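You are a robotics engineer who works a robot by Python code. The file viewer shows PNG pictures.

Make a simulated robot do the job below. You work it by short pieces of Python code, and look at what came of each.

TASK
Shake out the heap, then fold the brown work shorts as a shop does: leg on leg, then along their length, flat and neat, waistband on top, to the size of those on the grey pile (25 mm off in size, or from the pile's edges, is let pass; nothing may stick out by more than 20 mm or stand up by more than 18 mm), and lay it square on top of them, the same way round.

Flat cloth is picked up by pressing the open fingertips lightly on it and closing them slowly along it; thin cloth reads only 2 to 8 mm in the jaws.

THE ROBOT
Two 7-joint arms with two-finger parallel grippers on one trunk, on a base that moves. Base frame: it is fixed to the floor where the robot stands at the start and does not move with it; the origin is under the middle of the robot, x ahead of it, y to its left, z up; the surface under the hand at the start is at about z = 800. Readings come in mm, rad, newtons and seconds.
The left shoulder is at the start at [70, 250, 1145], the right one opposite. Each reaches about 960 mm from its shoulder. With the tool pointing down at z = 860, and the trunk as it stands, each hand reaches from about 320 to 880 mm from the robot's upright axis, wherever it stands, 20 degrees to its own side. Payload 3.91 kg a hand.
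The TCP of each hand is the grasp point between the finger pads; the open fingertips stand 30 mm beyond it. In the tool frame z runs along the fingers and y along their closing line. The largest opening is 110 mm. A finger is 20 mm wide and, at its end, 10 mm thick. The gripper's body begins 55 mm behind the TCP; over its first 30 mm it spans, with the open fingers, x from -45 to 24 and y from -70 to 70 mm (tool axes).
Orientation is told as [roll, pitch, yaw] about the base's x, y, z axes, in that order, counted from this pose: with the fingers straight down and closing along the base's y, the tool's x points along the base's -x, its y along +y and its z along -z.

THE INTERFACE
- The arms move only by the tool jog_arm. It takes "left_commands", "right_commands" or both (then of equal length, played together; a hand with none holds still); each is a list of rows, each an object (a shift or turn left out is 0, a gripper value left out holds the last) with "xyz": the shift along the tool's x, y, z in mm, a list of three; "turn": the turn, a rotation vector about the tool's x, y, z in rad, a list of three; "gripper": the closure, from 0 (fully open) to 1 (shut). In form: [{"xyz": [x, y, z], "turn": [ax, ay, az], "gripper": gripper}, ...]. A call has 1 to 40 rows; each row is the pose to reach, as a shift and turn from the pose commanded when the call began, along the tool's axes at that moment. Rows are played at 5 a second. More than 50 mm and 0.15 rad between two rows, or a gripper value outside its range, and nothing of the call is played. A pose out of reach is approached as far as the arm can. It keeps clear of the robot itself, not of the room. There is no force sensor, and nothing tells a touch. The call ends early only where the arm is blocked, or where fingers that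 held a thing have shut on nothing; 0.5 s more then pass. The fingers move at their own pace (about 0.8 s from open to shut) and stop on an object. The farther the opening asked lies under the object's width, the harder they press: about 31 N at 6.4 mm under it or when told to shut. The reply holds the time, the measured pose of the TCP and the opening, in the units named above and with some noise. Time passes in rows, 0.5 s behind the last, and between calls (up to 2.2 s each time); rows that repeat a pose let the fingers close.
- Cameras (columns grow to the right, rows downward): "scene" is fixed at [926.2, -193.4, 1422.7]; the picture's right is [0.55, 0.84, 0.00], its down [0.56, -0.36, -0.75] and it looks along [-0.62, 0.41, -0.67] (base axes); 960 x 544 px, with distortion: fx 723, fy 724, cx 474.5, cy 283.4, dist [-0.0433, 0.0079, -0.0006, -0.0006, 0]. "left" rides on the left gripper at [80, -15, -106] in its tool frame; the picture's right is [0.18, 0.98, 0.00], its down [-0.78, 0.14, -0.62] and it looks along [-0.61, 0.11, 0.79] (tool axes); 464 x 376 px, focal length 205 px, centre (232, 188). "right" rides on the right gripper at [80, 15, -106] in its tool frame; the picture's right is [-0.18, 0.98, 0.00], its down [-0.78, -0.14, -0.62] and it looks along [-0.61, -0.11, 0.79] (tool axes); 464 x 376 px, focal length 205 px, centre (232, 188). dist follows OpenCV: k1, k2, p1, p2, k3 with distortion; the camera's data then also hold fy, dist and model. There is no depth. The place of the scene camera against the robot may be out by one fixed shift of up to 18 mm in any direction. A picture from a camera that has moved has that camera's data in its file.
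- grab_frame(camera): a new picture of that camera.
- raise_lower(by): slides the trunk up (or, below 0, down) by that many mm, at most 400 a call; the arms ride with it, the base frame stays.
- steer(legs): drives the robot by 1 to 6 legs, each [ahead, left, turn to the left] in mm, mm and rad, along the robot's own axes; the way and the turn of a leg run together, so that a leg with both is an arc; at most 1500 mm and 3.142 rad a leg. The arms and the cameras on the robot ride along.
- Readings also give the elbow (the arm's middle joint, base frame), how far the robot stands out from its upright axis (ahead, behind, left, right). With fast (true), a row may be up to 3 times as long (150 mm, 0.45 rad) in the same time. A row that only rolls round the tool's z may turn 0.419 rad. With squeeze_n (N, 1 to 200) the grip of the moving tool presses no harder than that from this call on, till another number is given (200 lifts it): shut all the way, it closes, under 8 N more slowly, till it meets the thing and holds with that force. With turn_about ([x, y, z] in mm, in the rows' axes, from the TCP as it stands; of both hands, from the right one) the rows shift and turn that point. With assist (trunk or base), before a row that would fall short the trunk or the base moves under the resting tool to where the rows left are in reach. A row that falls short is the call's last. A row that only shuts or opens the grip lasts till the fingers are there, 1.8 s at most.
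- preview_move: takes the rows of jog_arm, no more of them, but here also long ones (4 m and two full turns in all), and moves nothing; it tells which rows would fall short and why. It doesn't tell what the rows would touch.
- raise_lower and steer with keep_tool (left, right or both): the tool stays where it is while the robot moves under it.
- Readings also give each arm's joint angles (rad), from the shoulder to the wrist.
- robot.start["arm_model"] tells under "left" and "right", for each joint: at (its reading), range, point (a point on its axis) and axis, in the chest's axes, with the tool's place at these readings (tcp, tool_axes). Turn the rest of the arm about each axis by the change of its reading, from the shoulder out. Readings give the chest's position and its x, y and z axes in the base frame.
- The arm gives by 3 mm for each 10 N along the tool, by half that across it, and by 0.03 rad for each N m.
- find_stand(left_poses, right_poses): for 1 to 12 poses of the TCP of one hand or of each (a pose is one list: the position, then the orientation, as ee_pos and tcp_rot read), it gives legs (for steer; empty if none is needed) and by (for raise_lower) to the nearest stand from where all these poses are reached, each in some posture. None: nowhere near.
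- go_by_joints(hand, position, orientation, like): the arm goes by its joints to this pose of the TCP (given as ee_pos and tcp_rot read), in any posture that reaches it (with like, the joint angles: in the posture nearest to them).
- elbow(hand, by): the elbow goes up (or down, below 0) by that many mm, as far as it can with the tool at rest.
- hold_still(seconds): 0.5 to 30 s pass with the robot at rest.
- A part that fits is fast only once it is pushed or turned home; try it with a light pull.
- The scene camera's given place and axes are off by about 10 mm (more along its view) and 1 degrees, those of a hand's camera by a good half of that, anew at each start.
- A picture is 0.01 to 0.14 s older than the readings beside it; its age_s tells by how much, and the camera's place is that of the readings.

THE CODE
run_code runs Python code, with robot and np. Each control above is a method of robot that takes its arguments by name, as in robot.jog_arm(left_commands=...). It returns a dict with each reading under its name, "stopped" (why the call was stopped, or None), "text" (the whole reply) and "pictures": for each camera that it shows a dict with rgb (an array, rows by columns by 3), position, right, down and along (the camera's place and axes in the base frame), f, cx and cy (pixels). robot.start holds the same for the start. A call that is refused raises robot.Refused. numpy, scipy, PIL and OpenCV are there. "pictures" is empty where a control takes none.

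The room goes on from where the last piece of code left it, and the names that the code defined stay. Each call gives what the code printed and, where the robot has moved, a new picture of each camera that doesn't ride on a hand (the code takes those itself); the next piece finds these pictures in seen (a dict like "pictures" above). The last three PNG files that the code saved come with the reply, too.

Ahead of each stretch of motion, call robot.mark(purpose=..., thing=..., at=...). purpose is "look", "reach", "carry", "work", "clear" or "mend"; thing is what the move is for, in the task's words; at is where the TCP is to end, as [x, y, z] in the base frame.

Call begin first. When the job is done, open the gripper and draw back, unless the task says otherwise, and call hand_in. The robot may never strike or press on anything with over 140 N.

Request:
begin()

```text
The code runs in /workdir/runs/start0.
t: 0.0
left_ee_pos: [596.7, 287.6, 1064.2]
left_tcp_rot: [-0.004, 0.0, 0.007]
left_grip_width: 110.0
left_joint angles: [1.801, 0.885, -1.597, 1.714, -1.405, 1.695, -2.297]
left_elbow: [332.0, 546.9, 1206.0]
right_ee_pos: [488.1, -118.4, 1118.3]
right_tcp_rot: [0.0, -0.002, -0.005]
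right_grip_width: 110.0
right_joint angles: [1.922, 0.639, -1.534, 1.958, -1.22, 1.686, -1.791]
right_elbow: [382.1, -472.2, 1260.9]
trunk travel left (down, up): [-580.0, 360.0]
robot x, y, heading: [-1.9, -1.3, -0.0]
stands out: [650.0, 290.0, 620.0, 540.0]
chest position: [4.5, 0.4, 1144.9]
chest axes: [[1.0, 0.0, -0.004], [0.0, 1.0, -0.0005], [0.004, 0.0005, 1.0]]
at 0 s; pictures: scene
```

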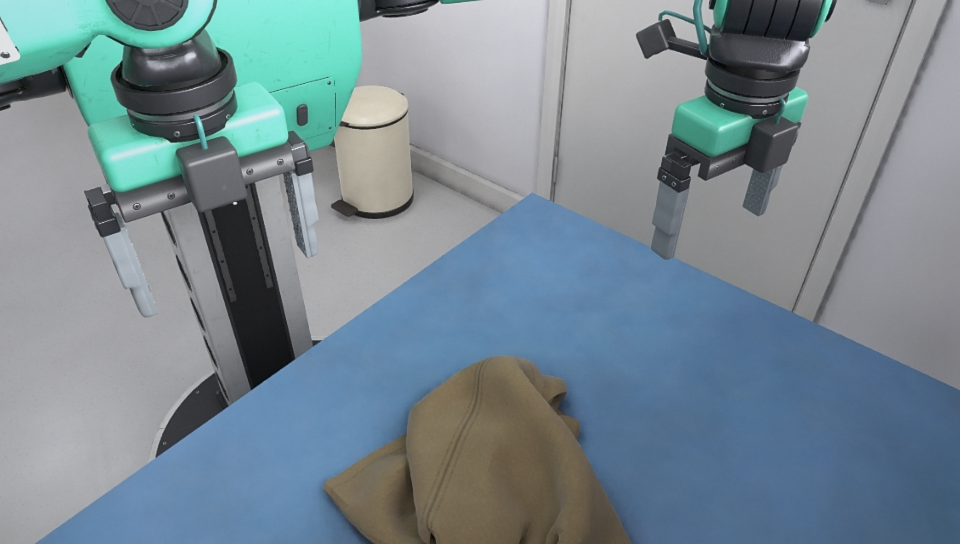

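```python
from PIL import Image
import json
print(robot.start.keys())
for c in ['left','right','scene']:
    r=robot.grab_frame(camera=c)
    p=r['pictures'][c]
    print(c,{k:v for k,v in p.items() if k!='rgb'})
    im=Image.fromarray(p['rgb'])
    if c!='scene': im=im.resize((928,752),Image.LANCZOS)
    im.save(f'{c}0.png')
print(robot.start['arm_model'])
print(r['text'])
```

```text
dict_keys(['stopped', 'text', 't', 'left_ee_pos', 'left_tcp_rot', 'left_grip_width', 'left_joint angles', 'left_elbow', 'right_ee_pos', 'right_tcp_rot', 'right_grip_width', 'right_joint angles', 'right_elbow', 'trunk travel left (down, up)', 'robot x, y, heading', 'stands out', 'chest position', 'chest axes', 'pictures', 'arm_model'])
left {'position': array([ 516.4,  271.4, 1170.8]), 'right': array([-0.1845,  0.9829, -0.0037]), 'down': array([0.7757, 0.1479, 0.6136]), 'along': array([ 0.6036,  0.1103, -0.7897]), 'f': 205.4, 'cx': 232.0, 'cy': 188.0, 'age_s': 0.044}
right {'position': array([ 408.2, -103.1, 1224.7]), 'right': array([1.842e-01, 9.829e-01, 7.000e-04]), 'down': array([ 0.774 , -0.1454,  0.6161]), 'along': array([ 0.6057, -0.1129, -0.7876]), 'f': 205.4, 'cx': 232.0, 'cy': 188.0, 'age_s': 0.023}
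scene {'position': array([ 926.2, -193.4, 1422.7]), 'right': array([0.5478, 0.8366, 0.    ]), 'down': array([ 0.557 , -0.3647, -0.7462]), 'along': array([-0.6242,  0.4088, -0.6658]), 'f': 723.0, 'cx': 474.5, 'cy': 283.4, 'fy': 724.0, 'dist': array([-0.0433,  0.0079, -0.0006, -0.0006,  0.    ]), 'model': 'radial', 'age_s': 0.021}
{'left': {'at': [1.80118, 0.88471, -1.59733, 1.71409, -1.40412, 1.69454, -2.29685], 'range': [[-1.15192, 2.96706], [-0.40143, 2.56563], [-2.56563, 2.56563], [0.03491, 2.51327], [-2.86234, 2.86234], [-2.00713, 2.00713], [-3.00197, 3.00197]], 'point': [[65.5, 173.8, 0.7], [65.5, 249.4, 0.7], [139.4, 342.3, 18.4], [327.1, 546.2, 62.8], [419.9, 472.5, 81.7], [586.7, 287.0, 114.6], [587.1, 286.8, 59.6]], 'axis': [[0.0, -1.0, -0.0005], [-0.2323, -0.0005, 0.9727], [-0.6161, -0.7737, -0.1475], [0.2122, 0.0173, -0.9771], [-0.6628, 0.7373, -0.1309], [0.7433, 0.6689, 0.0036], [-0.0076, 0.0032, 1.0]], 'slides': [False, False, False, False, False, False, False], 'tcp': [588.1, 286.4, -75.4], 'tool_axes': [[-0.9999, -0.0068, -0.0076], [-0.0067, 1.0, -0.0032], [0.0076, -0.0032, -1.0]]}, 'right': {'at': [1.92213, 0.63879, -1.53467, 1.95826, -1.22068, 1.68546, -1.79106], 'range': [[-1.15192, 2.96706], [-0.40143, 2.56563], [-2.56563, 2.56563], [0.03491, 2.51327], [-2.86234, 2.86234], [-2.00713, 2.00713], [-3.00197, 3.00197]], 'point': [[65.5, -175.0, 0.5], [65.5, -250.6, 0.5], [155.8, -322.1, 34.0], [377.4, -473.1, 116.9], [421.7, -363.5, 137.9], [477.3, -119.9, 167.6], [477.9, -119.8, 112.6]], 'axis': [[0.0, -1.0, -0.0005], [0.3479, 0.0005, -0.9375], [0.7526, -0.5964, 0.279], [-0.3679, -0.0294, 0.9294], [0.2212, 0.968, 0.1182], [-0.9746, 0.2238, -0.0096], [0.0102, 0.0015, -0.9999]], 'slides': [False, False, False, False, False, False, False], 'tcp': [479.3, -119.6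, -22.4], 'tool_axes': [[-0.9999, 0.0056, -0.0101], [0.0055, 1.0, 0.0016], [0.0102, 0.0015, -0.9999]]}}
taken
at 0 s; pictures: left0.png, right0.png, scene0.png
```

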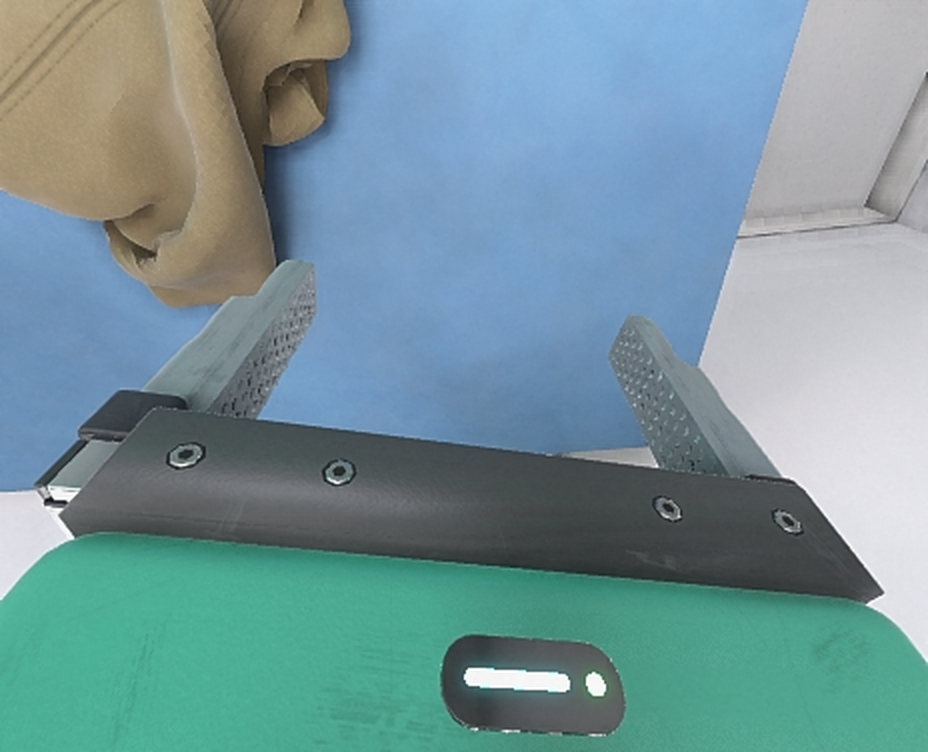

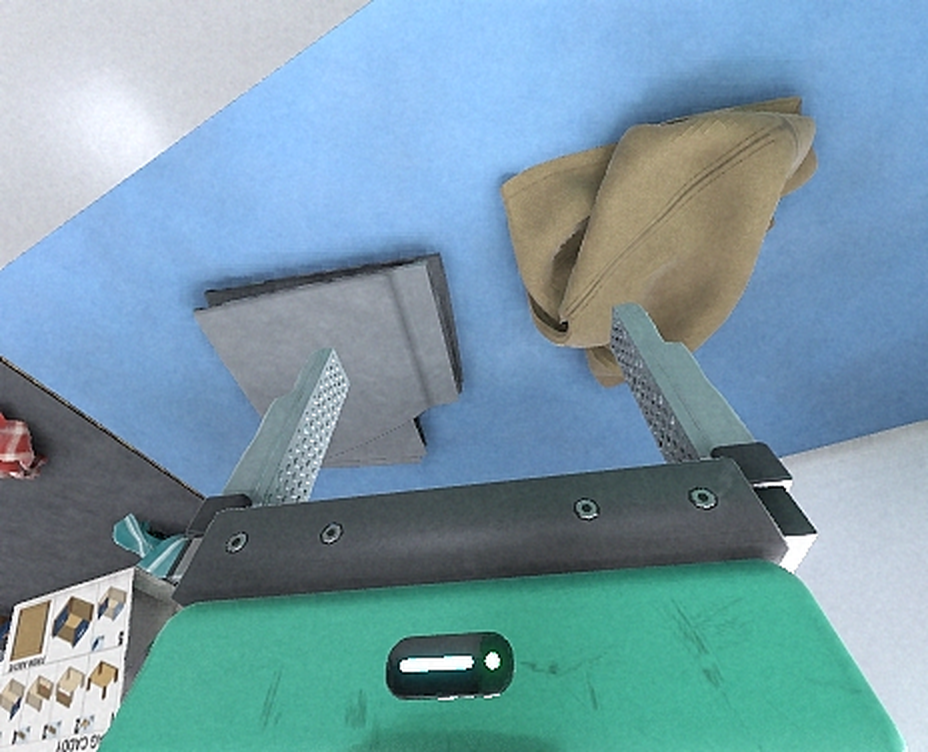

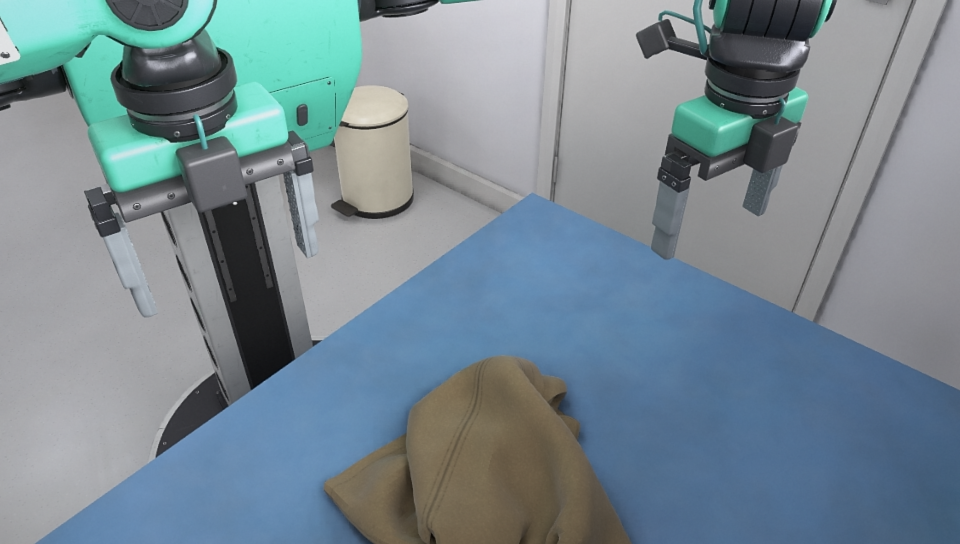

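```python
import cv2
from scipy.spatial.transform import Rotation as Rot
def proj(p,X):
    X=np.asarray(X,float); d=X-p['position']
    x=d@p['right']; y=d@p['down']; z=d@p['along']
    z=np.where(z<1e-3,1e-3,z)
    a=x/z;b=y/z
    if 'dist' in p:
        k1,k2,p1,p2,k3=p['dist']; r2=a*a+b*b
        r2c=np.minimum(r2,1.5)
        s=1+k1*r2c+k2*r2c*r2c+k3*r2c**3
        a,b=a*s+2*p1*a*b+p2*(r2+2*a*a), b*s+p1*(r2+2*b*b)+2*p2*a*b
    return np.stack([p['f']*a+p['cx'],p.get('fy',p['f'])*b+p['cy']],-1)
def ray(p,u,v):
    a=(u-p['cx'])/p['f']; b=(v-p['cy'])/p.get('fy',p['f'])
    if 'dist' in p:
        q=cv2.undistortPoints(np.array([[[a,b]]],float),np.eye(3),np.array(p['dist']))[0,0]; a,b=q
    d=a*p['right']+b*p['down']+p['along']; return d/np.linalg.norm(d)
def back(p,u,v,z=800):
    d=ray(p,u,v); return p['position']+d*(z-p['position'][2])/d[2]
def tri(*obs):
    A=np.zeros((3,3));b=np.zeros(3)
    for p,u,v in obs:
        d=ray(p,u,v);M=np.eye(3)-np.outer(d,d);A+=M;b+=M@p['position']
    X=np.linalg.solve(A,b)
    return X,[np.round(proj(p,X)-[u,v],1) for p,u,v in obs]
def ortho(p,z=800,xr=(200,1100),yr=(-700,700),s=1.0,grid=100):
    # up = +x, left = +y
    xs=np.arange(xr[1],xr[0],-1/s); ys=np.arange(yr[1],yr[0],-1/s)
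    Y,X=np.meshgrid(ys,xs); P=np.stack([X,Y,np.full_like(X,z)],-1)
    uv=proj(p,P).astype(np.float32)
    im=cv2.remap(p['rgb'],uv[...,0],uv[...,1],cv2.INTER_CUBIC).copy()
    if grid:
        ov=im.copy()
        for x in range(int(np.ceil(xr[0]/grid)*grid),int(xr[1])+1,grid):
            r=int((xr[1]-x)*s); cv2.line(ov,(0,r),(im.shape[1],r),(255,255,0),1); cv2.putText(im,str(x),(2,r-2),0,0.45,(255,0,0),1);cv2.putText(ov,str(x),(2,r-2),0,0.45,(255,0,0),1)
        for y in range(int(np.ceil(yr[0]/grid)*grid),int(yr[1])+1,grid):
            c=int((yr[1]-y)*s); cv2.line(ov,(c,0),(c,im.shape[0]),(255,255,0),1); cv2.putText(im,str(y),(c+2,12),0,0.45,(255,0,0),1);cv2.putText(ov,str(y),(c+2,12),0,0.45,(255,0,0),1)
        im=cv2.addWeighted(im,0.7,ov,0.3,0)
    return im
def save(im,n): Image.fromarray(im).save(n)
def grab(c): return robot.grab_frame(camera=c)['pictures'][c]
P0={c:grab(c) for c in ['left','right','scene']}
for c in P0: save(ortho(P0[c],xr=(200,1200),yr=(-800,800),s=0.8),f'o_{c}.png')
```

```text
at 0 s; pictures: o_left.png, o_right.png, o_scene.png
```

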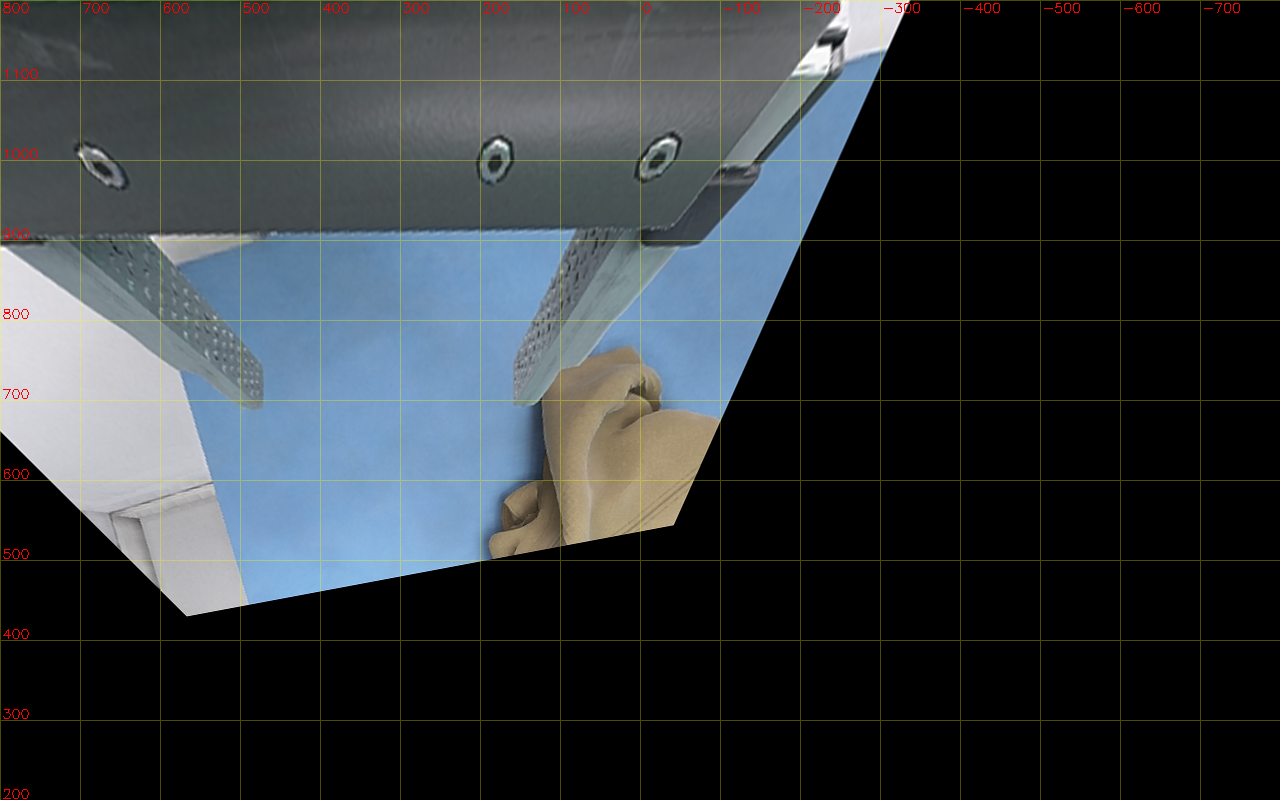

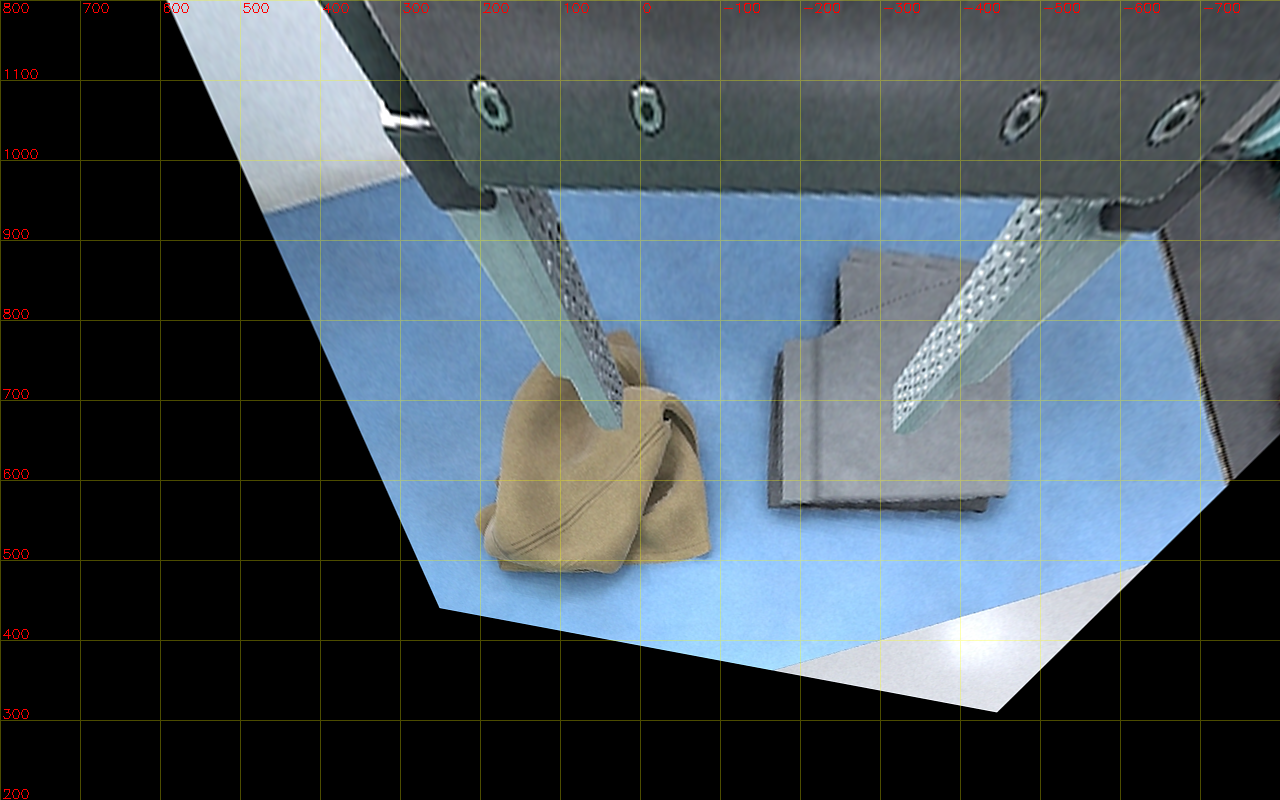

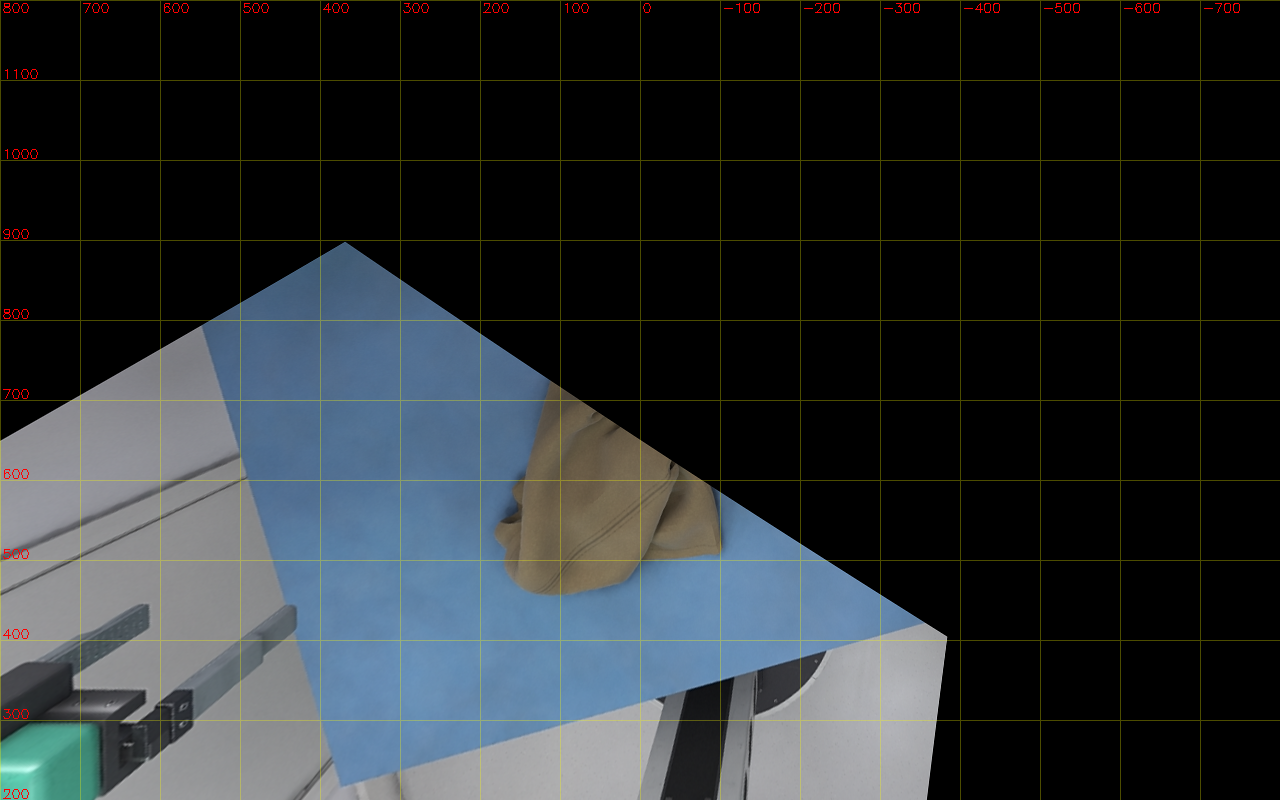

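```python
def avg(c,n=6):
    ps=[grab(c) for i in range(n)]
    p=dict(ps[0]); p['rgb']=np.mean([q['rgb'].astype(float) for q in ps],0).round().astype(np.uint8)
    for k in ['position','right','down','along']: p[k]=np.mean([q[k] for q in ps],0)
    return p
def crop(p,box,k,name,flip=False,gain=1.0,grid=0):
    x0,y0,x1,y1=box
    im=p['rgb'][y0:y1,x0:x1]
    im=cv2.resize(im,None,fx=k,fy=k,interpolation=cv2.INTER_CUBIC)
    if gain!=1: im=np.clip((im.astype(float)-im.mean())*gain+128,0,255).astype(np.uint8)
    if grid:
        for x in range(-(-x0//grid)*grid,x1,grid):
            c=int((x-x0+.5)*k); cv2.line(im,(c,0),(c,8),(255,0,0),1); cv2.putText(im,str(x),(c+2,18),0,0.4,(255,0,0),1)
        for y in range(-(-y0//grid)*grid,y1,grid):
            c=int((y-y0+.5)*k); cv2.line(im,(0,c),(8,c),(255,0,0),1); cv2.putText(im,str(y),(10,c+4),0,0.4,(255,0,0),1)
    if flip: im=im[::-1,::-1]
    save(np.ascontiguousarray(im),name)
P0={c:avg(c) for c in ['left','right','scene']}
crop(P0['right'],(80,30,430,250),4,'a.png',grid=20,gain=1.5)
crop(P0['left'],(0,0,220,170),5,'b.png',grid=20,gain=1.5)
crop(P0['scene'],(300,330,660,544),3.5,'c.png',grid=20,gain=2)
```

```text
at 0 s; pictures: a.png, b.png, c.png
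```

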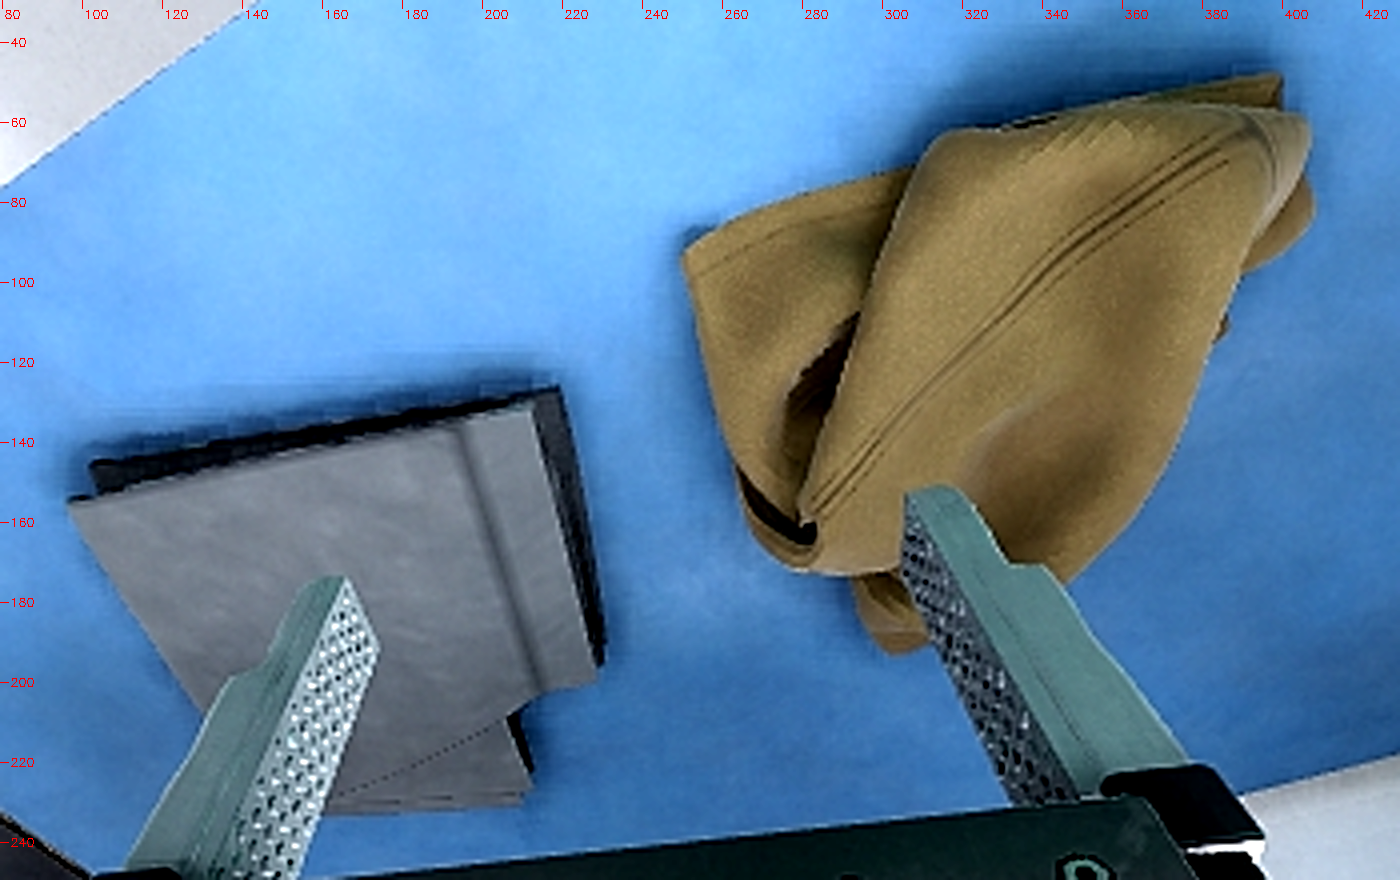

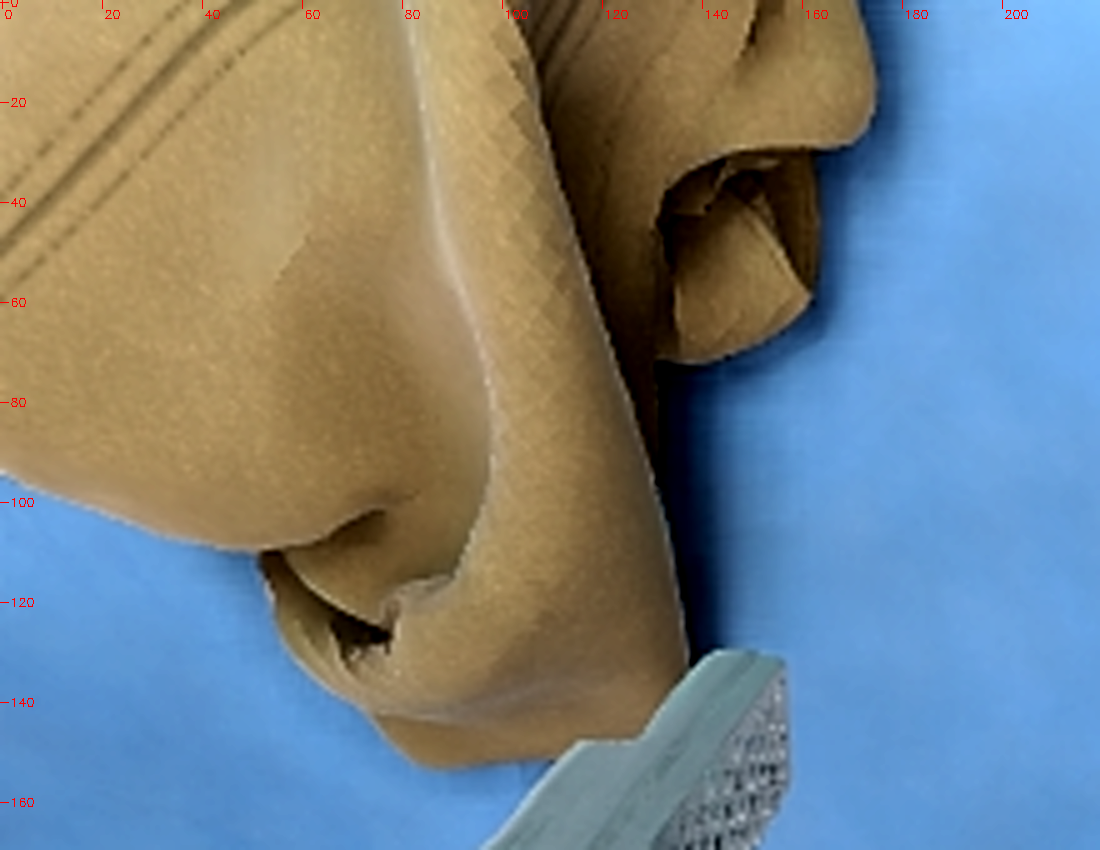

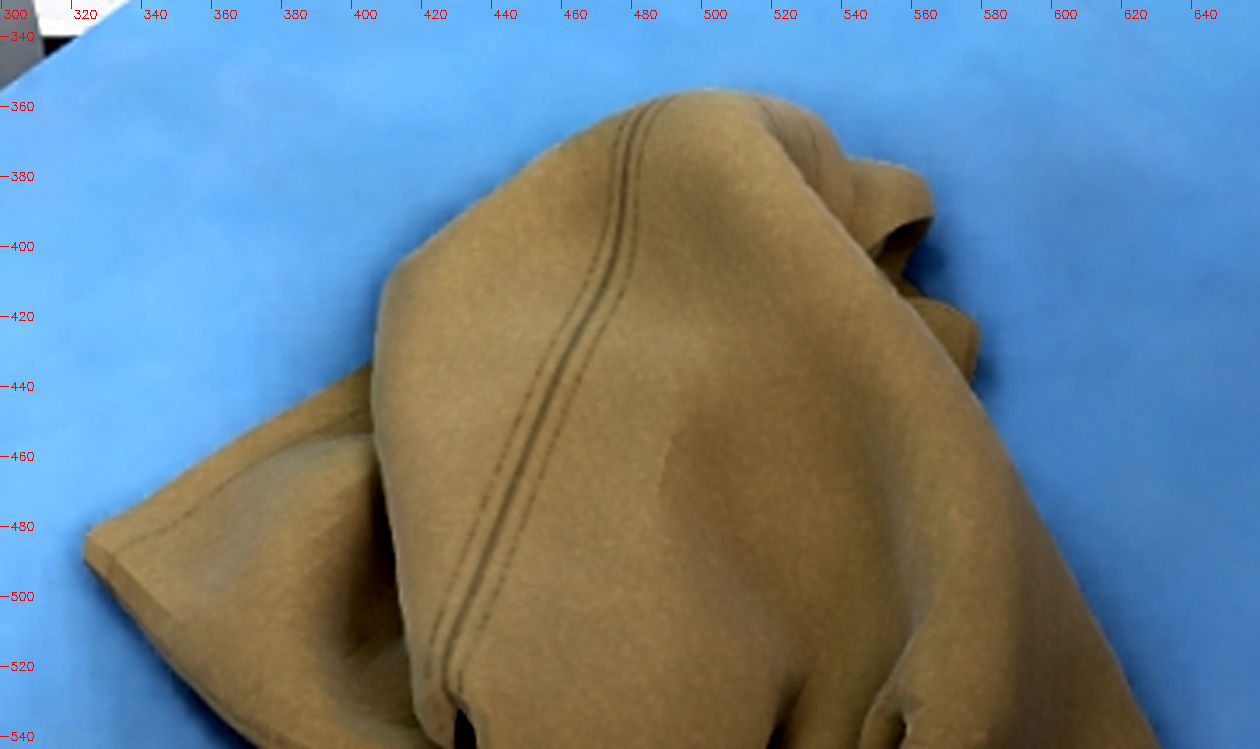

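```python
L,R,S=P0['left'],P0['right'],P0['scene']
print('hem corner',tri((R,250,94),(S,324,486)))
print('crotch',tri((R,280.5,159),(S,429,528)))
print('far tip',tri((R,301,192),(L,84,152)))
print('lobe',tri((R,407.5,80),(L,174,20),(S,565,385)))
print('lobe2',tri((R,386,110),(L,161,58),(S,579,425)))
def edgepts(p,pa,pb,n=25,w=8):
    im=p['rgb'].astype(float); b=im[...,2]-im[...,0]
    from scipy.ndimage import map_coordinates
    pa=np.array(pa,float);pb=np.array(pb,float);t=(pb-pa)/np.linalg.norm(pb-pa);nn=np.array([-t[1],t[0]]);out=[]
    for s in np.linspace(0,1,n):
        c=pa+(pb-pa)*s; ds=np.arange(-w,w,.25); q=c+ds[:,None]*nn
        v=map_coordinates(b,[q[:,1],q[:,0]],order=1,mode='nearest'); g=np.abs(np.gradient(v)); g=np.maximum(g-0.5*g.max(),0)
        out.append(c+nn*(ds*g).sum()/g.sum())
    return np.array(out)
def planeof(p,pts):
    D=np.array([ray(p,*q) for q in pts]); n=np.linalg.svd(D)[2][-1]; return n,n@p['position']
E={'leftL':(L,edgepts(L,(400,10),(354,170))),'leftS':(S,edgepts(S,(700,270),(950,386))),'nearS':(S,edgepts(S,(340,328),(520,204))),'nearS2':(S,edgepts(S,(50,533),(150,463))),
'nearR':(R,edgepts(R,(10,128),(175,7))),'farR':(R,edgepts(R,(400,222),(460,211),w=5)),'farL':(L,edgepts(L,(285,229),(322,225),w=3))}
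for k,(p,pts) in E.items():
    for z in (780,800,820):
        a=back(p,*pts[0],z);b=back(p,*pts[-1],z); print(k,z,a.round(),b.round(),np.degrees(np.arctan2(*(b-a)[1::-1])).round(1))
from PIL import ImageDraw
im=Image.fromarray(S['rgb']); d=ImageDraw.Draw(im)
def Rtool(rpy): return Rot.from_euler('xyz',rpy).as_matrix()@np.diag([-1.,1,-1])
for h in ['left','right']:
    p=np.array(robot.start[h+'_ee_pos']);M=Rtool(robot.start[h+'_tcp_rot'])
    for sy in (-1,1):
        q=[proj(S,p+M@np.array([x,sy*y,30])) for x,y in [(-10,55),(10,55),(10,65),(-10,65),(-10,55)]]
        d.line([tuple(a) for a in q],fill='red')
im.resize((1920,1088),Image.LANCZOS).crop((100,300,1700,750)).save('a.png')
```

```text
hem corner (array([513.37525333, -93.77245088, 800.80180623]), [array([-3.4,  0.2]), array([ 6.3, -2.7])])
crotch (array([636.01647551, -46.99408699, 854.74028246]), [array([-1.5, -0. ]), array([ 3.1, -1.8])])
far tip (array([769.13542063,  12.81468884, 805.39092722]), [array([ 0.1, -2.4]), array([-1.1,  2.9])])
lobe (array([533.95313031, 189.28518579, 803.5698955 ]), [array([-5.5, -4.1]), array([-0.2, 10.3]), array([ 2.9, -9.3])])
lobe2 (array([584.46998653, 168.63999788, 798.9053239 ]), [array([-4.6, -4.6]), array([-0.2,  9. ]), array([ 2.9, -8.6])])
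leftL 780 [452. 504. 780.] [713. 581. 780.] 16.5
leftL 800 [455. 492. 800.] [703. 566. 800.] 16.5
leftL 820 [458. 480. 820.] [693. 550. 820.] 16.5
leftS 780 [469. 476. 780.] [780. 570. 780.] 16.8
leftS 800 [484. 455. 800.] [784. 546. 800.] 16.8
leftS 820 [498. 434. 820.] [789. 522. 820.] 16.8
nearS 780 [300.  15. 780.] [203. 360. 780.] 105.7
nearS 800 [320.   8. 800.] [226. 343. 800.] 105.7
nearS 820 [339.   2. 820.] [248. 326. 820.] 105.7
nearS2 780 [ 402. -346.  780.] [ 372. -241.  780.] 105.6
nearS2 800 [ 418. -341.  800.] [ 389. -239.  800.] 105.6
nearS2 820 [ 434. -336.  820.] [ 407. -238.  820.] 105.6
nearR 780 [ 490. -623.  780.] [ 366. -189.  780.] 105.9
nearR 800 [ 486. -600.  800.] [ 368. -185.  800.] 105.9
nearR 820 [ 482. -576.  820.] [ 370. -181.  820.] 105.9
farR 780 [1000.  337.  780.] [959. 490. 780.] 105.0
farR 800 [974. 317. 800.] [935. 464. 800.] 105.0
farR 820 [947. 297. 820.] [910. 437. 820.] 105.0
farL 780 [922. 497. 780.] [889. 593. 780.] 109.1
farL 800 [901. 486. 800.] [870. 576. 800.] 109.1
farL 820 [880. 474. 820.] [851. 560. 820.] 109.1
at 0 s; pictures: a.png
```

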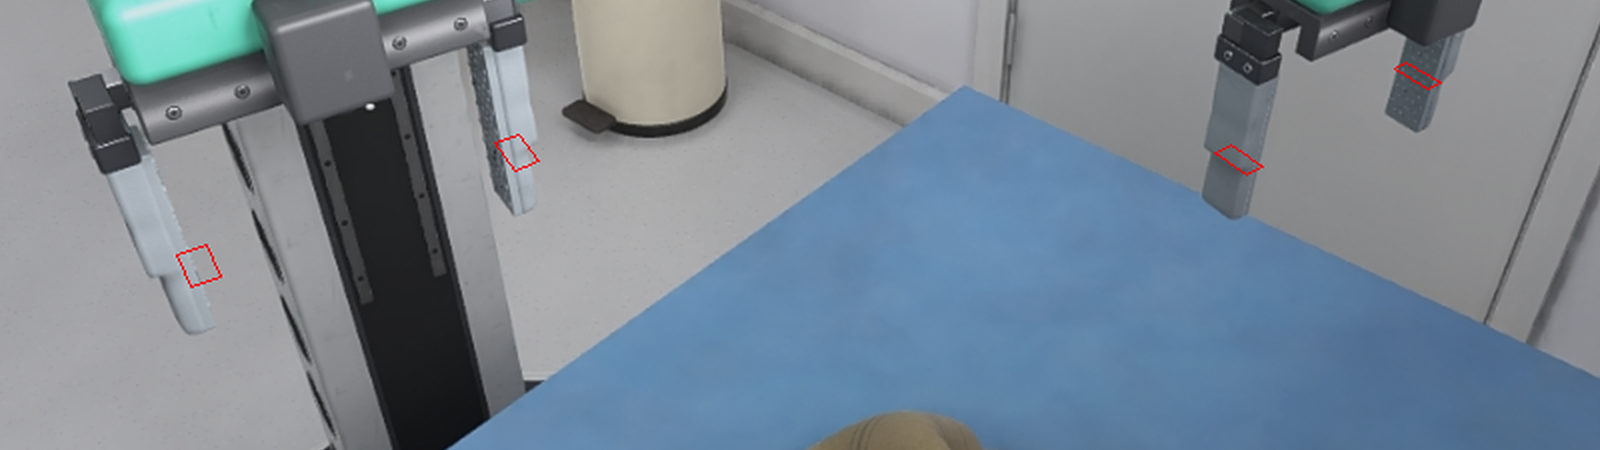

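```python
def tile(p,centers,w=30,k=8,name='a.png',gain=1.5):
    ims=[]
    for (u,v) in centers:
        x0,y0=int(u-w),int(v-w)
        pad=cv2.copyMakeBorder(p['rgb'],100,100,100,100,cv2.BORDER_CONSTANT)
        im=cv2.resize(pad[y0+100:y0+100+2*w,x0+100:x0+100+2*w],None,fx=k,fy=k,interpolation=cv2.INTER_CUBIC)
        im=np.clip((im.astype(float)-im.mean())*gain+128,0,255).astype(np.uint8)
        for x in range(-(-x0//10)*10,x0+2*w,10):
            c=int((x-x0+.5)*k); cv2.line(im,(c,0),(c,8),(255,0,0),1); cv2.putText(im,str(x),(c+2,18),0,0.4,(255,0,0),1)
            for y in range(-(-y0//10)*10,y0+2*w,10): cv2.circle(im,(c,int((y-y0+.5)*k)),1,(255,0,0),-1)
        for y in range(-(-y0//10)*10,y0+2*w,10):
            c=int((y-y0+.5)*k); cv2.line(im,(0,c),(8,c),(255,0,0),1); cv2.putText(im,str(y),(10,c+4),0,0.4,(255,0,0),1)
        ims.append(im)
    save(np.hstack(ims),name)
tile(S,[(148,305),(310,245),(665,245),(755,205)],w=25,k=8)
tile(L,[(148,140),(316,168)],w=30,k=10,name='b.png')
tile(R,[(164,182),(314,160)],w=30,k=10,name='c.png')
for h,p in (('left',L),('right',R)):
    t=np.array(robot.start[h+'_ee_pos']);M=Rtool(robot.start[h+'_tcp_rot'])
    for sy in (-1,1):
        print(h,sy,[proj(p,t+M@np.array([x,sy*y,30])).round(1) for x,y in [(-10,55),(10,55),(10,65)]])
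```

```text
left -1 [array([161.3, 163.2]), array([160.5, 139.3]), array([146., 137.])]
left 1 [array([297. , 183.6]), array([306.6, 163. ]), array([318.8, 165. ])]
right -1 [array([168.2, 182.7]), array([158.6, 162.1]), array([146.4, 164.1])]
right 1 [array([304.3, 162. ]), array([305.3, 137.9]), array([319.8, 135.5])]
at 0 s; pictures: a.png, b.png, c.png
```

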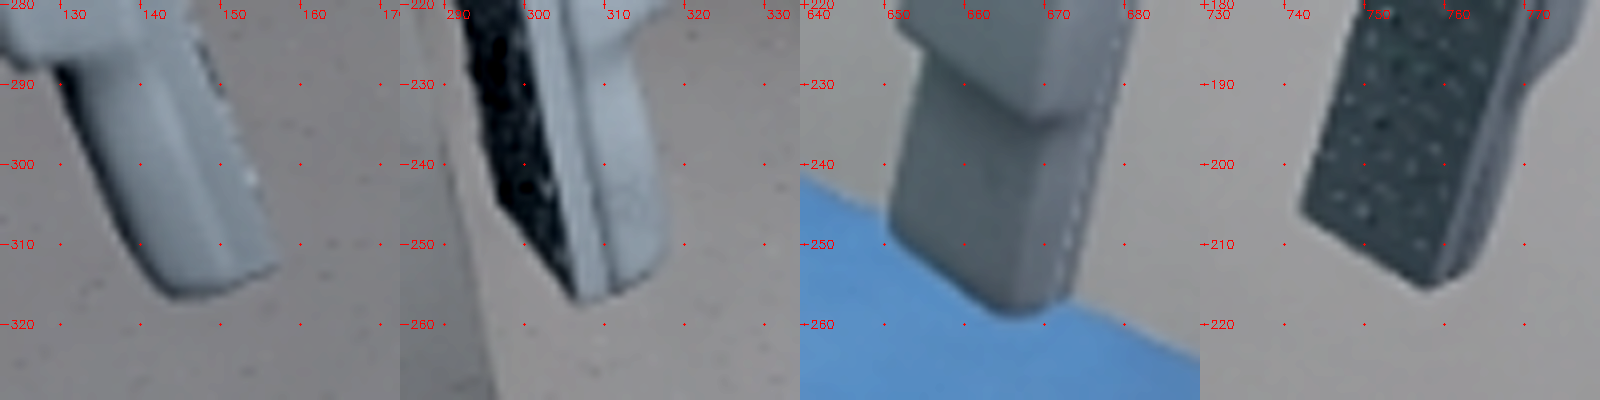

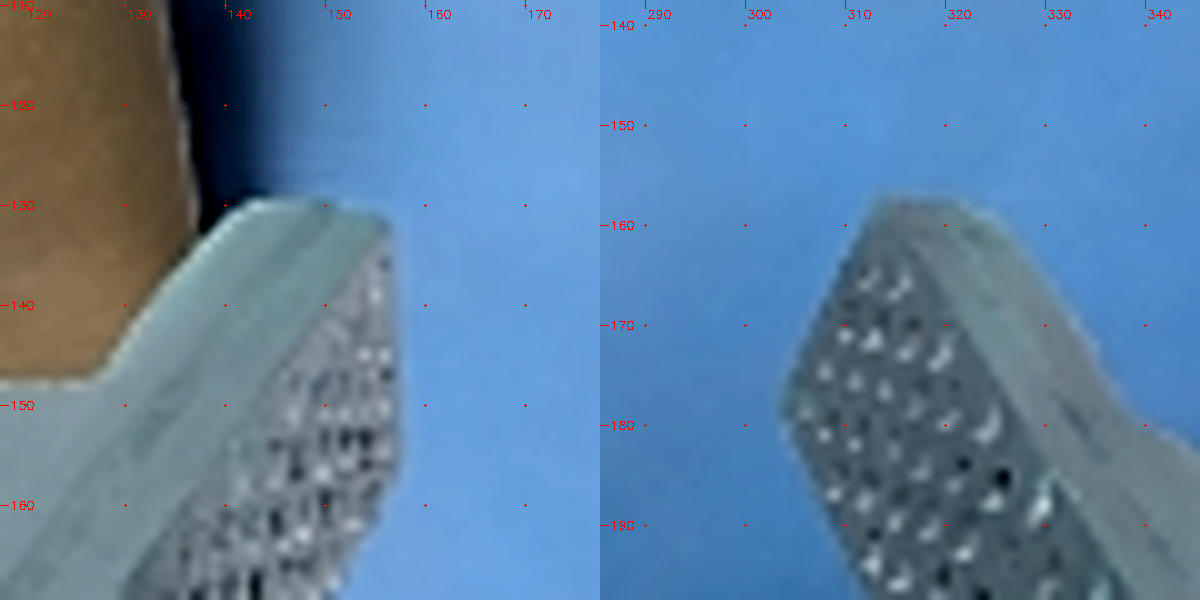

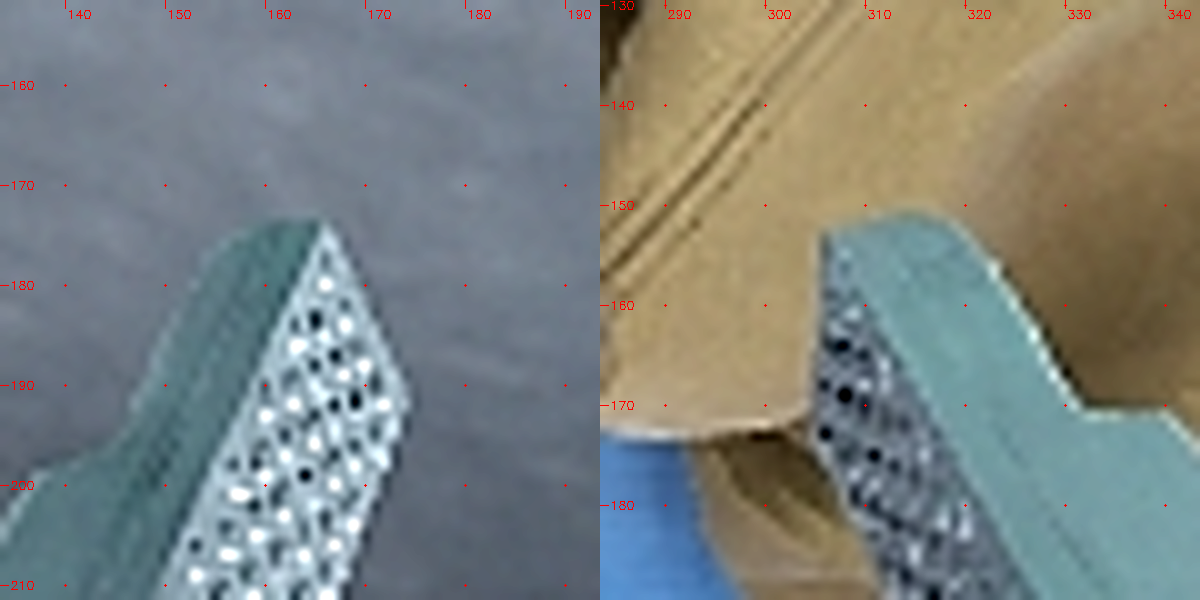

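```python
from scipy.optimize import least_squares
def tcp_of(r,h): return np.array(r[h+'_ee_pos'],float),Rtool(r[h+'_tcp_rot'])
def corr(p,d,M=None):
    # d: shift(3), rotvec(3) in camera's own axes
    q=dict(p); C=np.stack([p['right'],p['down'],p['along']],1)
    U,_,Vt=np.linalg.svd(C); C=U@Vt
    C2=C@Rot.from_rotvec(d[3:6]).as_matrix()
    q['position']=p['position']+C@d[:3]; q['right'],q['down'],q['along']=C2.T
    return q
T0={h:tcp_of(robot.start,h) for h in ['left','right']}
fing={'left':[((10,-55,30),(156.8,130.8)),((-10,-55,30),(157.8,156.5)),((10,55,30),(313.3,157.3)),((-10,55,30),(303.3,179))],
'right':[((10,-55,30),(166,173.3)),((-10,-55,30),(174.5,191.5)),((10,55,30),(305.8,152.8)),((-10,55,30),(304.5,173.5))]}
sf=[('right',(-10,-55,30),(157.3,313)),('right',(-10,55,30),(306.5,257.3)),('right',(10,55,30),(296.5,245)),('left',(-10,-55,30),(673.5,257)),('left',(-10,55,30),(758,216)),('left',(10,55,30),(742,206))]
pts=[[('right',250,94),('scene',324,486)],[('right',280.5,159),('scene',429,528)],[('right',301,192),('left',84,152)]]
def res(x):
    C={'scene':corr(S,x[0:6]),'left':corr(L,x[6:12]),'right':corr(R,x[12:18])}
    off={'left':x[18:21],'right':x[21:24]}
    r=[x[0:3]/12,x[3:6]/0.015,x[6:9]/5,x[9:12]/0.009,x[12:15]/5,x[15:18]/0.009,x[18:24]/2.5]
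    for h in fing:
        for q,uv in fing[h]: r.append((proj(C[h],T0[h][0]+T0[h][1]@np.array(q))-uv)/1.2)
        C[h]['position']=C[h]['position']+off[h]
    for h,q,uv in sf: r.append((proj(C['scene'],T0[h][0]+off[h]+T0[h][1]@np.array(q))-uv)/1.5)
    zt,yaw,dn,df,dl=x[24:29]; ex=np.array([np.cos(yaw),np.sin(yaw),0]);ey=np.array([-ex[1],ex[0],0])
    r.append([(zt-800)/8])
    for k,(p,e) in E.items():
        if k=='farL': continue
        c=C[{'L':'left','R':'right','S':'scene','2':'scene'}[k[-1]]]
        for q in (e[:3].mean(0),e[-3:].mean(0)):
            X=back(c,*q,zt)
            r.append([((X@ey-dl) if k[0]=='l' else (X@ex-(dn if k[0]=='n' else df)))/2.5])
    for o in pts:
        X,e=tri(*[(C[c],u,v) for c,u,v in o]); r.append(np.ravel([proj(C[c],X)-[u,v] for c,u,v in o])/2)
    return np.concatenate([np.ravel(a) for a in r])
x0=np.zeros(29);x0[24:]=[800,0.28,300,1020,330]
sol=least_squares(res,x0,x_scale=np.r_[[10]*3,[.01]*3,[5]*3,[.01]*3,[5]*3,[.01]*3,[3]*6,5,.01,5,5,5]); np.set_printoptions(suppress=True,precision=3,linewidth=150)
print(sol.x, sol.cost); print(sol.fun.round(1)); print(np.sqrt(np.diag(np.linalg.inv(sol.jac.T@sol.jac))))
CAL={'scene':sol.x[0:6],'left':sol.x[6:12],'right':sol.x[12:18]}
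Lc,Rc,Sc=corr(L,CAL['left']),corr(R,CAL['right']),corr(S,CAL['scene'])
for o in pts: print(tri(*[({'left':Lc,'right':Rc,'scene':Sc}[c],u,v) for c,u,v in o]))
print('lobe',tri((Rc,407.5,80),(Lc,174,20),(Sc,565,385)))
print('lobe2',tri((Rc,386,110),(Lc,161,58),(Sc,579,425)))
```

```text
[   1.915  -11.398    0.822    0.011    0.002   -0.002   -0.645    3.079   10.072   -0.001   -0.003   -0.002   -3.588   -7.643   -7.974    0.003
    0.004   -0.006   -0.853   -2.126   -0.692    1.106    1.861    0.228  801.209    0.284  290.63  1010.276  335.669] 11.299709918334223
[ 0.2 -0.9  0.1  0.8  0.1 -0.1 -0.1  0.6  2.  -0.1 -0.4 -0.2 -0.7 -1.5 -1.6  0.4  0.4 -0.6 -0.3 -0.9 -0.3  0.4  0.7  0.1  0.1 -0.   0.3  0.4  0.1
 -0.3 -0.5  0.2 -0.1 -0.2 -0.1  0.5 -0.2 -0.8 -0.   0.3  0.7 -0.3 -0.3  0.5 -0.5 -0.4  1.1 -0.4 -0.2  0.3 -0.5  0.1  0.2 -0.1  0.3 -0.2  0.1 -0.
  0.1 -0.2 -0.1  0.2  0.  -0.4  0.4 -0.2  0.   0.4 -0.2  0.7  0.  -1.3  0.8 -0.   0.   0.  -0. ]
[5.148 4.102 4.247 0.006 0.007 0.004 1.352 1.269 1.126 0.008 0.008 0.006 1.295 1.338 1.361 0.007 0.006 0.005 2.167 2.26  2.071 2.174 2.21  2.057
 4.571 0.006 4.212 9.653 6.074]
(array([499.585, -88.27 , 809.449]), [array([ 0.1, -0. ]), array([-0.1,  0.1])])
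(array([622.119, -40.914, 859.332]), [array([1.8, 0. ]), array([-3.6,  2.2])])
(array([770.698,  15.723, 799.203]), [array([-0. ,  0.3]), array([ 0.1, -0.4])])
lobe (array([528.63 , 193.494, 812.785]), [array([-1.4,  1.8]), array([ 0.7, -2.5]), array([ 0.3, -0.5])])
lobe2 (array([578.294, 173.518, 808.23 ]), [array([-0.6,  0.5]), array([ 0.2, -0.6]), array([ 0.3, -0.4])])
at 0 s; pictures: none, as the robot has not moved
```

```python
ZT=801
def cam(c,n=4):
    return corr(avg(c,n),CAL[c])
save(ortho(Rc,z=825,xr=(400,950),yr=(-560,260),s=1.6,grid=50),'a.png')
save(ortho(Sc,z=840,xr=(400,800),yr=(-150,260),s=2,grid=50),'b.png')
for z in (801,815,830):
    print(z,[back(Rc,*q,z).round() for q in [(96.5,154),(212,131),(228,200),(210,230),(102,145),(219,126.5)]])
for q in [(488,358),(478,380),(475,405),(456,450),(520,362),(532,380),(550,378),(566,392)]:
    print(q,[back(Sc,*q,z).round() for z in (810,830,850,870)])
# seam heights: intersect the seam seen from scene and right
seamR=np.array([(281,158),(300,136),(317,119),(335,101),(344,92),(360,80),(376,68),(388,61)])
seamS=np.array([(428,525),(437,493),(447,468),(458,442),(470,417),(477,398),(479,378),(483,365),(488,358)])
for q in seamS:
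    best=None
    for z in np.arange(800,920,1.):
        X=back(Sc,*q,z);uv=proj(Rc,X)
        dd=min(np.linalg.norm(uv-(a+(b-a)*np.clip((uv-a)@(b-a)/((b-a)@(b-a)),0,1))) for a,b in zip(seamR[:-1],seamR[1:]))
        if best is None or dd<best[0]: best=(dd,X)
    print(q,round(best[0],1),best[1].round())
```

```text
801 [array([ 568., -455.,  801.]), array([ 561., -178.,  801.]), array([ 761., -181.,  801.]), array([ 873., -260.,  801.]), array([ 549., -430.,  801.]), array([ 554., -161.,  801.])]
815 [array([ 562., -444.,  815.]), array([ 556., -176.,  815.]), array([ 749., -179.,  815.]), array([ 857., -255.,  815.]), array([ 544., -419.,  815.]), array([ 549., -159.,  815.])]
830 [array([ 556., -431.,  830.]), array([ 550., -173.,  830.]), array([ 736., -176.,  830.]), array([ 841., -250.,  830.]), array([ 539., -408.,  830.]), array([ 543., -157.,  830.])]
(488, 358) [array([445., 145., 810.]), array([461., 134., 830.]), array([476., 124., 850.]), array([491., 113., 870.])]
(478, 380) [array([467., 116., 810.]), array([482., 107., 830.]), array([496.,  97., 850.]), array([511.,  87., 870.])]
(475, 405) [array([496.,  94., 810.]), array([509.,  85., 830.]), array([523.,  76., 850.]), array([537.,  67., 870.])]
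(456, 450) [array([535.,  45., 810.]), array([547.,  37., 830.]), array([560.,  30., 850.]), array([572.,  22., 870.])]
(520, 362) [array([471., 173., 810.]), array([485., 161., 830.]), array([500., 149., 850.]), array([514., 138., 870.])]
(532, 380) [array([501., 168., 810.]), array([514., 156., 830.]), array([528., 145., 850.]), array([541., 133., 870.])]
(550, 378) [array([510., 187., 810.]), array([523., 175., 830.]), array([536., 163., 850.]), array([549., 151., 870.])]
(566, 392) [array([536., 189., 810.]), array([548., 177., 830.]), array([561., 165., 850.]), array([573., 153., 870.])]
[428 525] 0.1 [615. -35. 852.]
[437 493] 0.0 [590. -10. 849.]
[447 468] 0.2 [569.  13. 845.]
[458 442] 0.0 [548.  39. 842.]
[470 417] 0.1 [524.  69. 836.]
[477 398] 0.1 [509.  88. 839.]
[479 378] 0.2 [495.  99. 850.]
[483 365] 0.1 [485. 111. 855.]
[488 358] 0.1 [481. 120. 856.]
at 0 s; pictures: a.png, b.png
```

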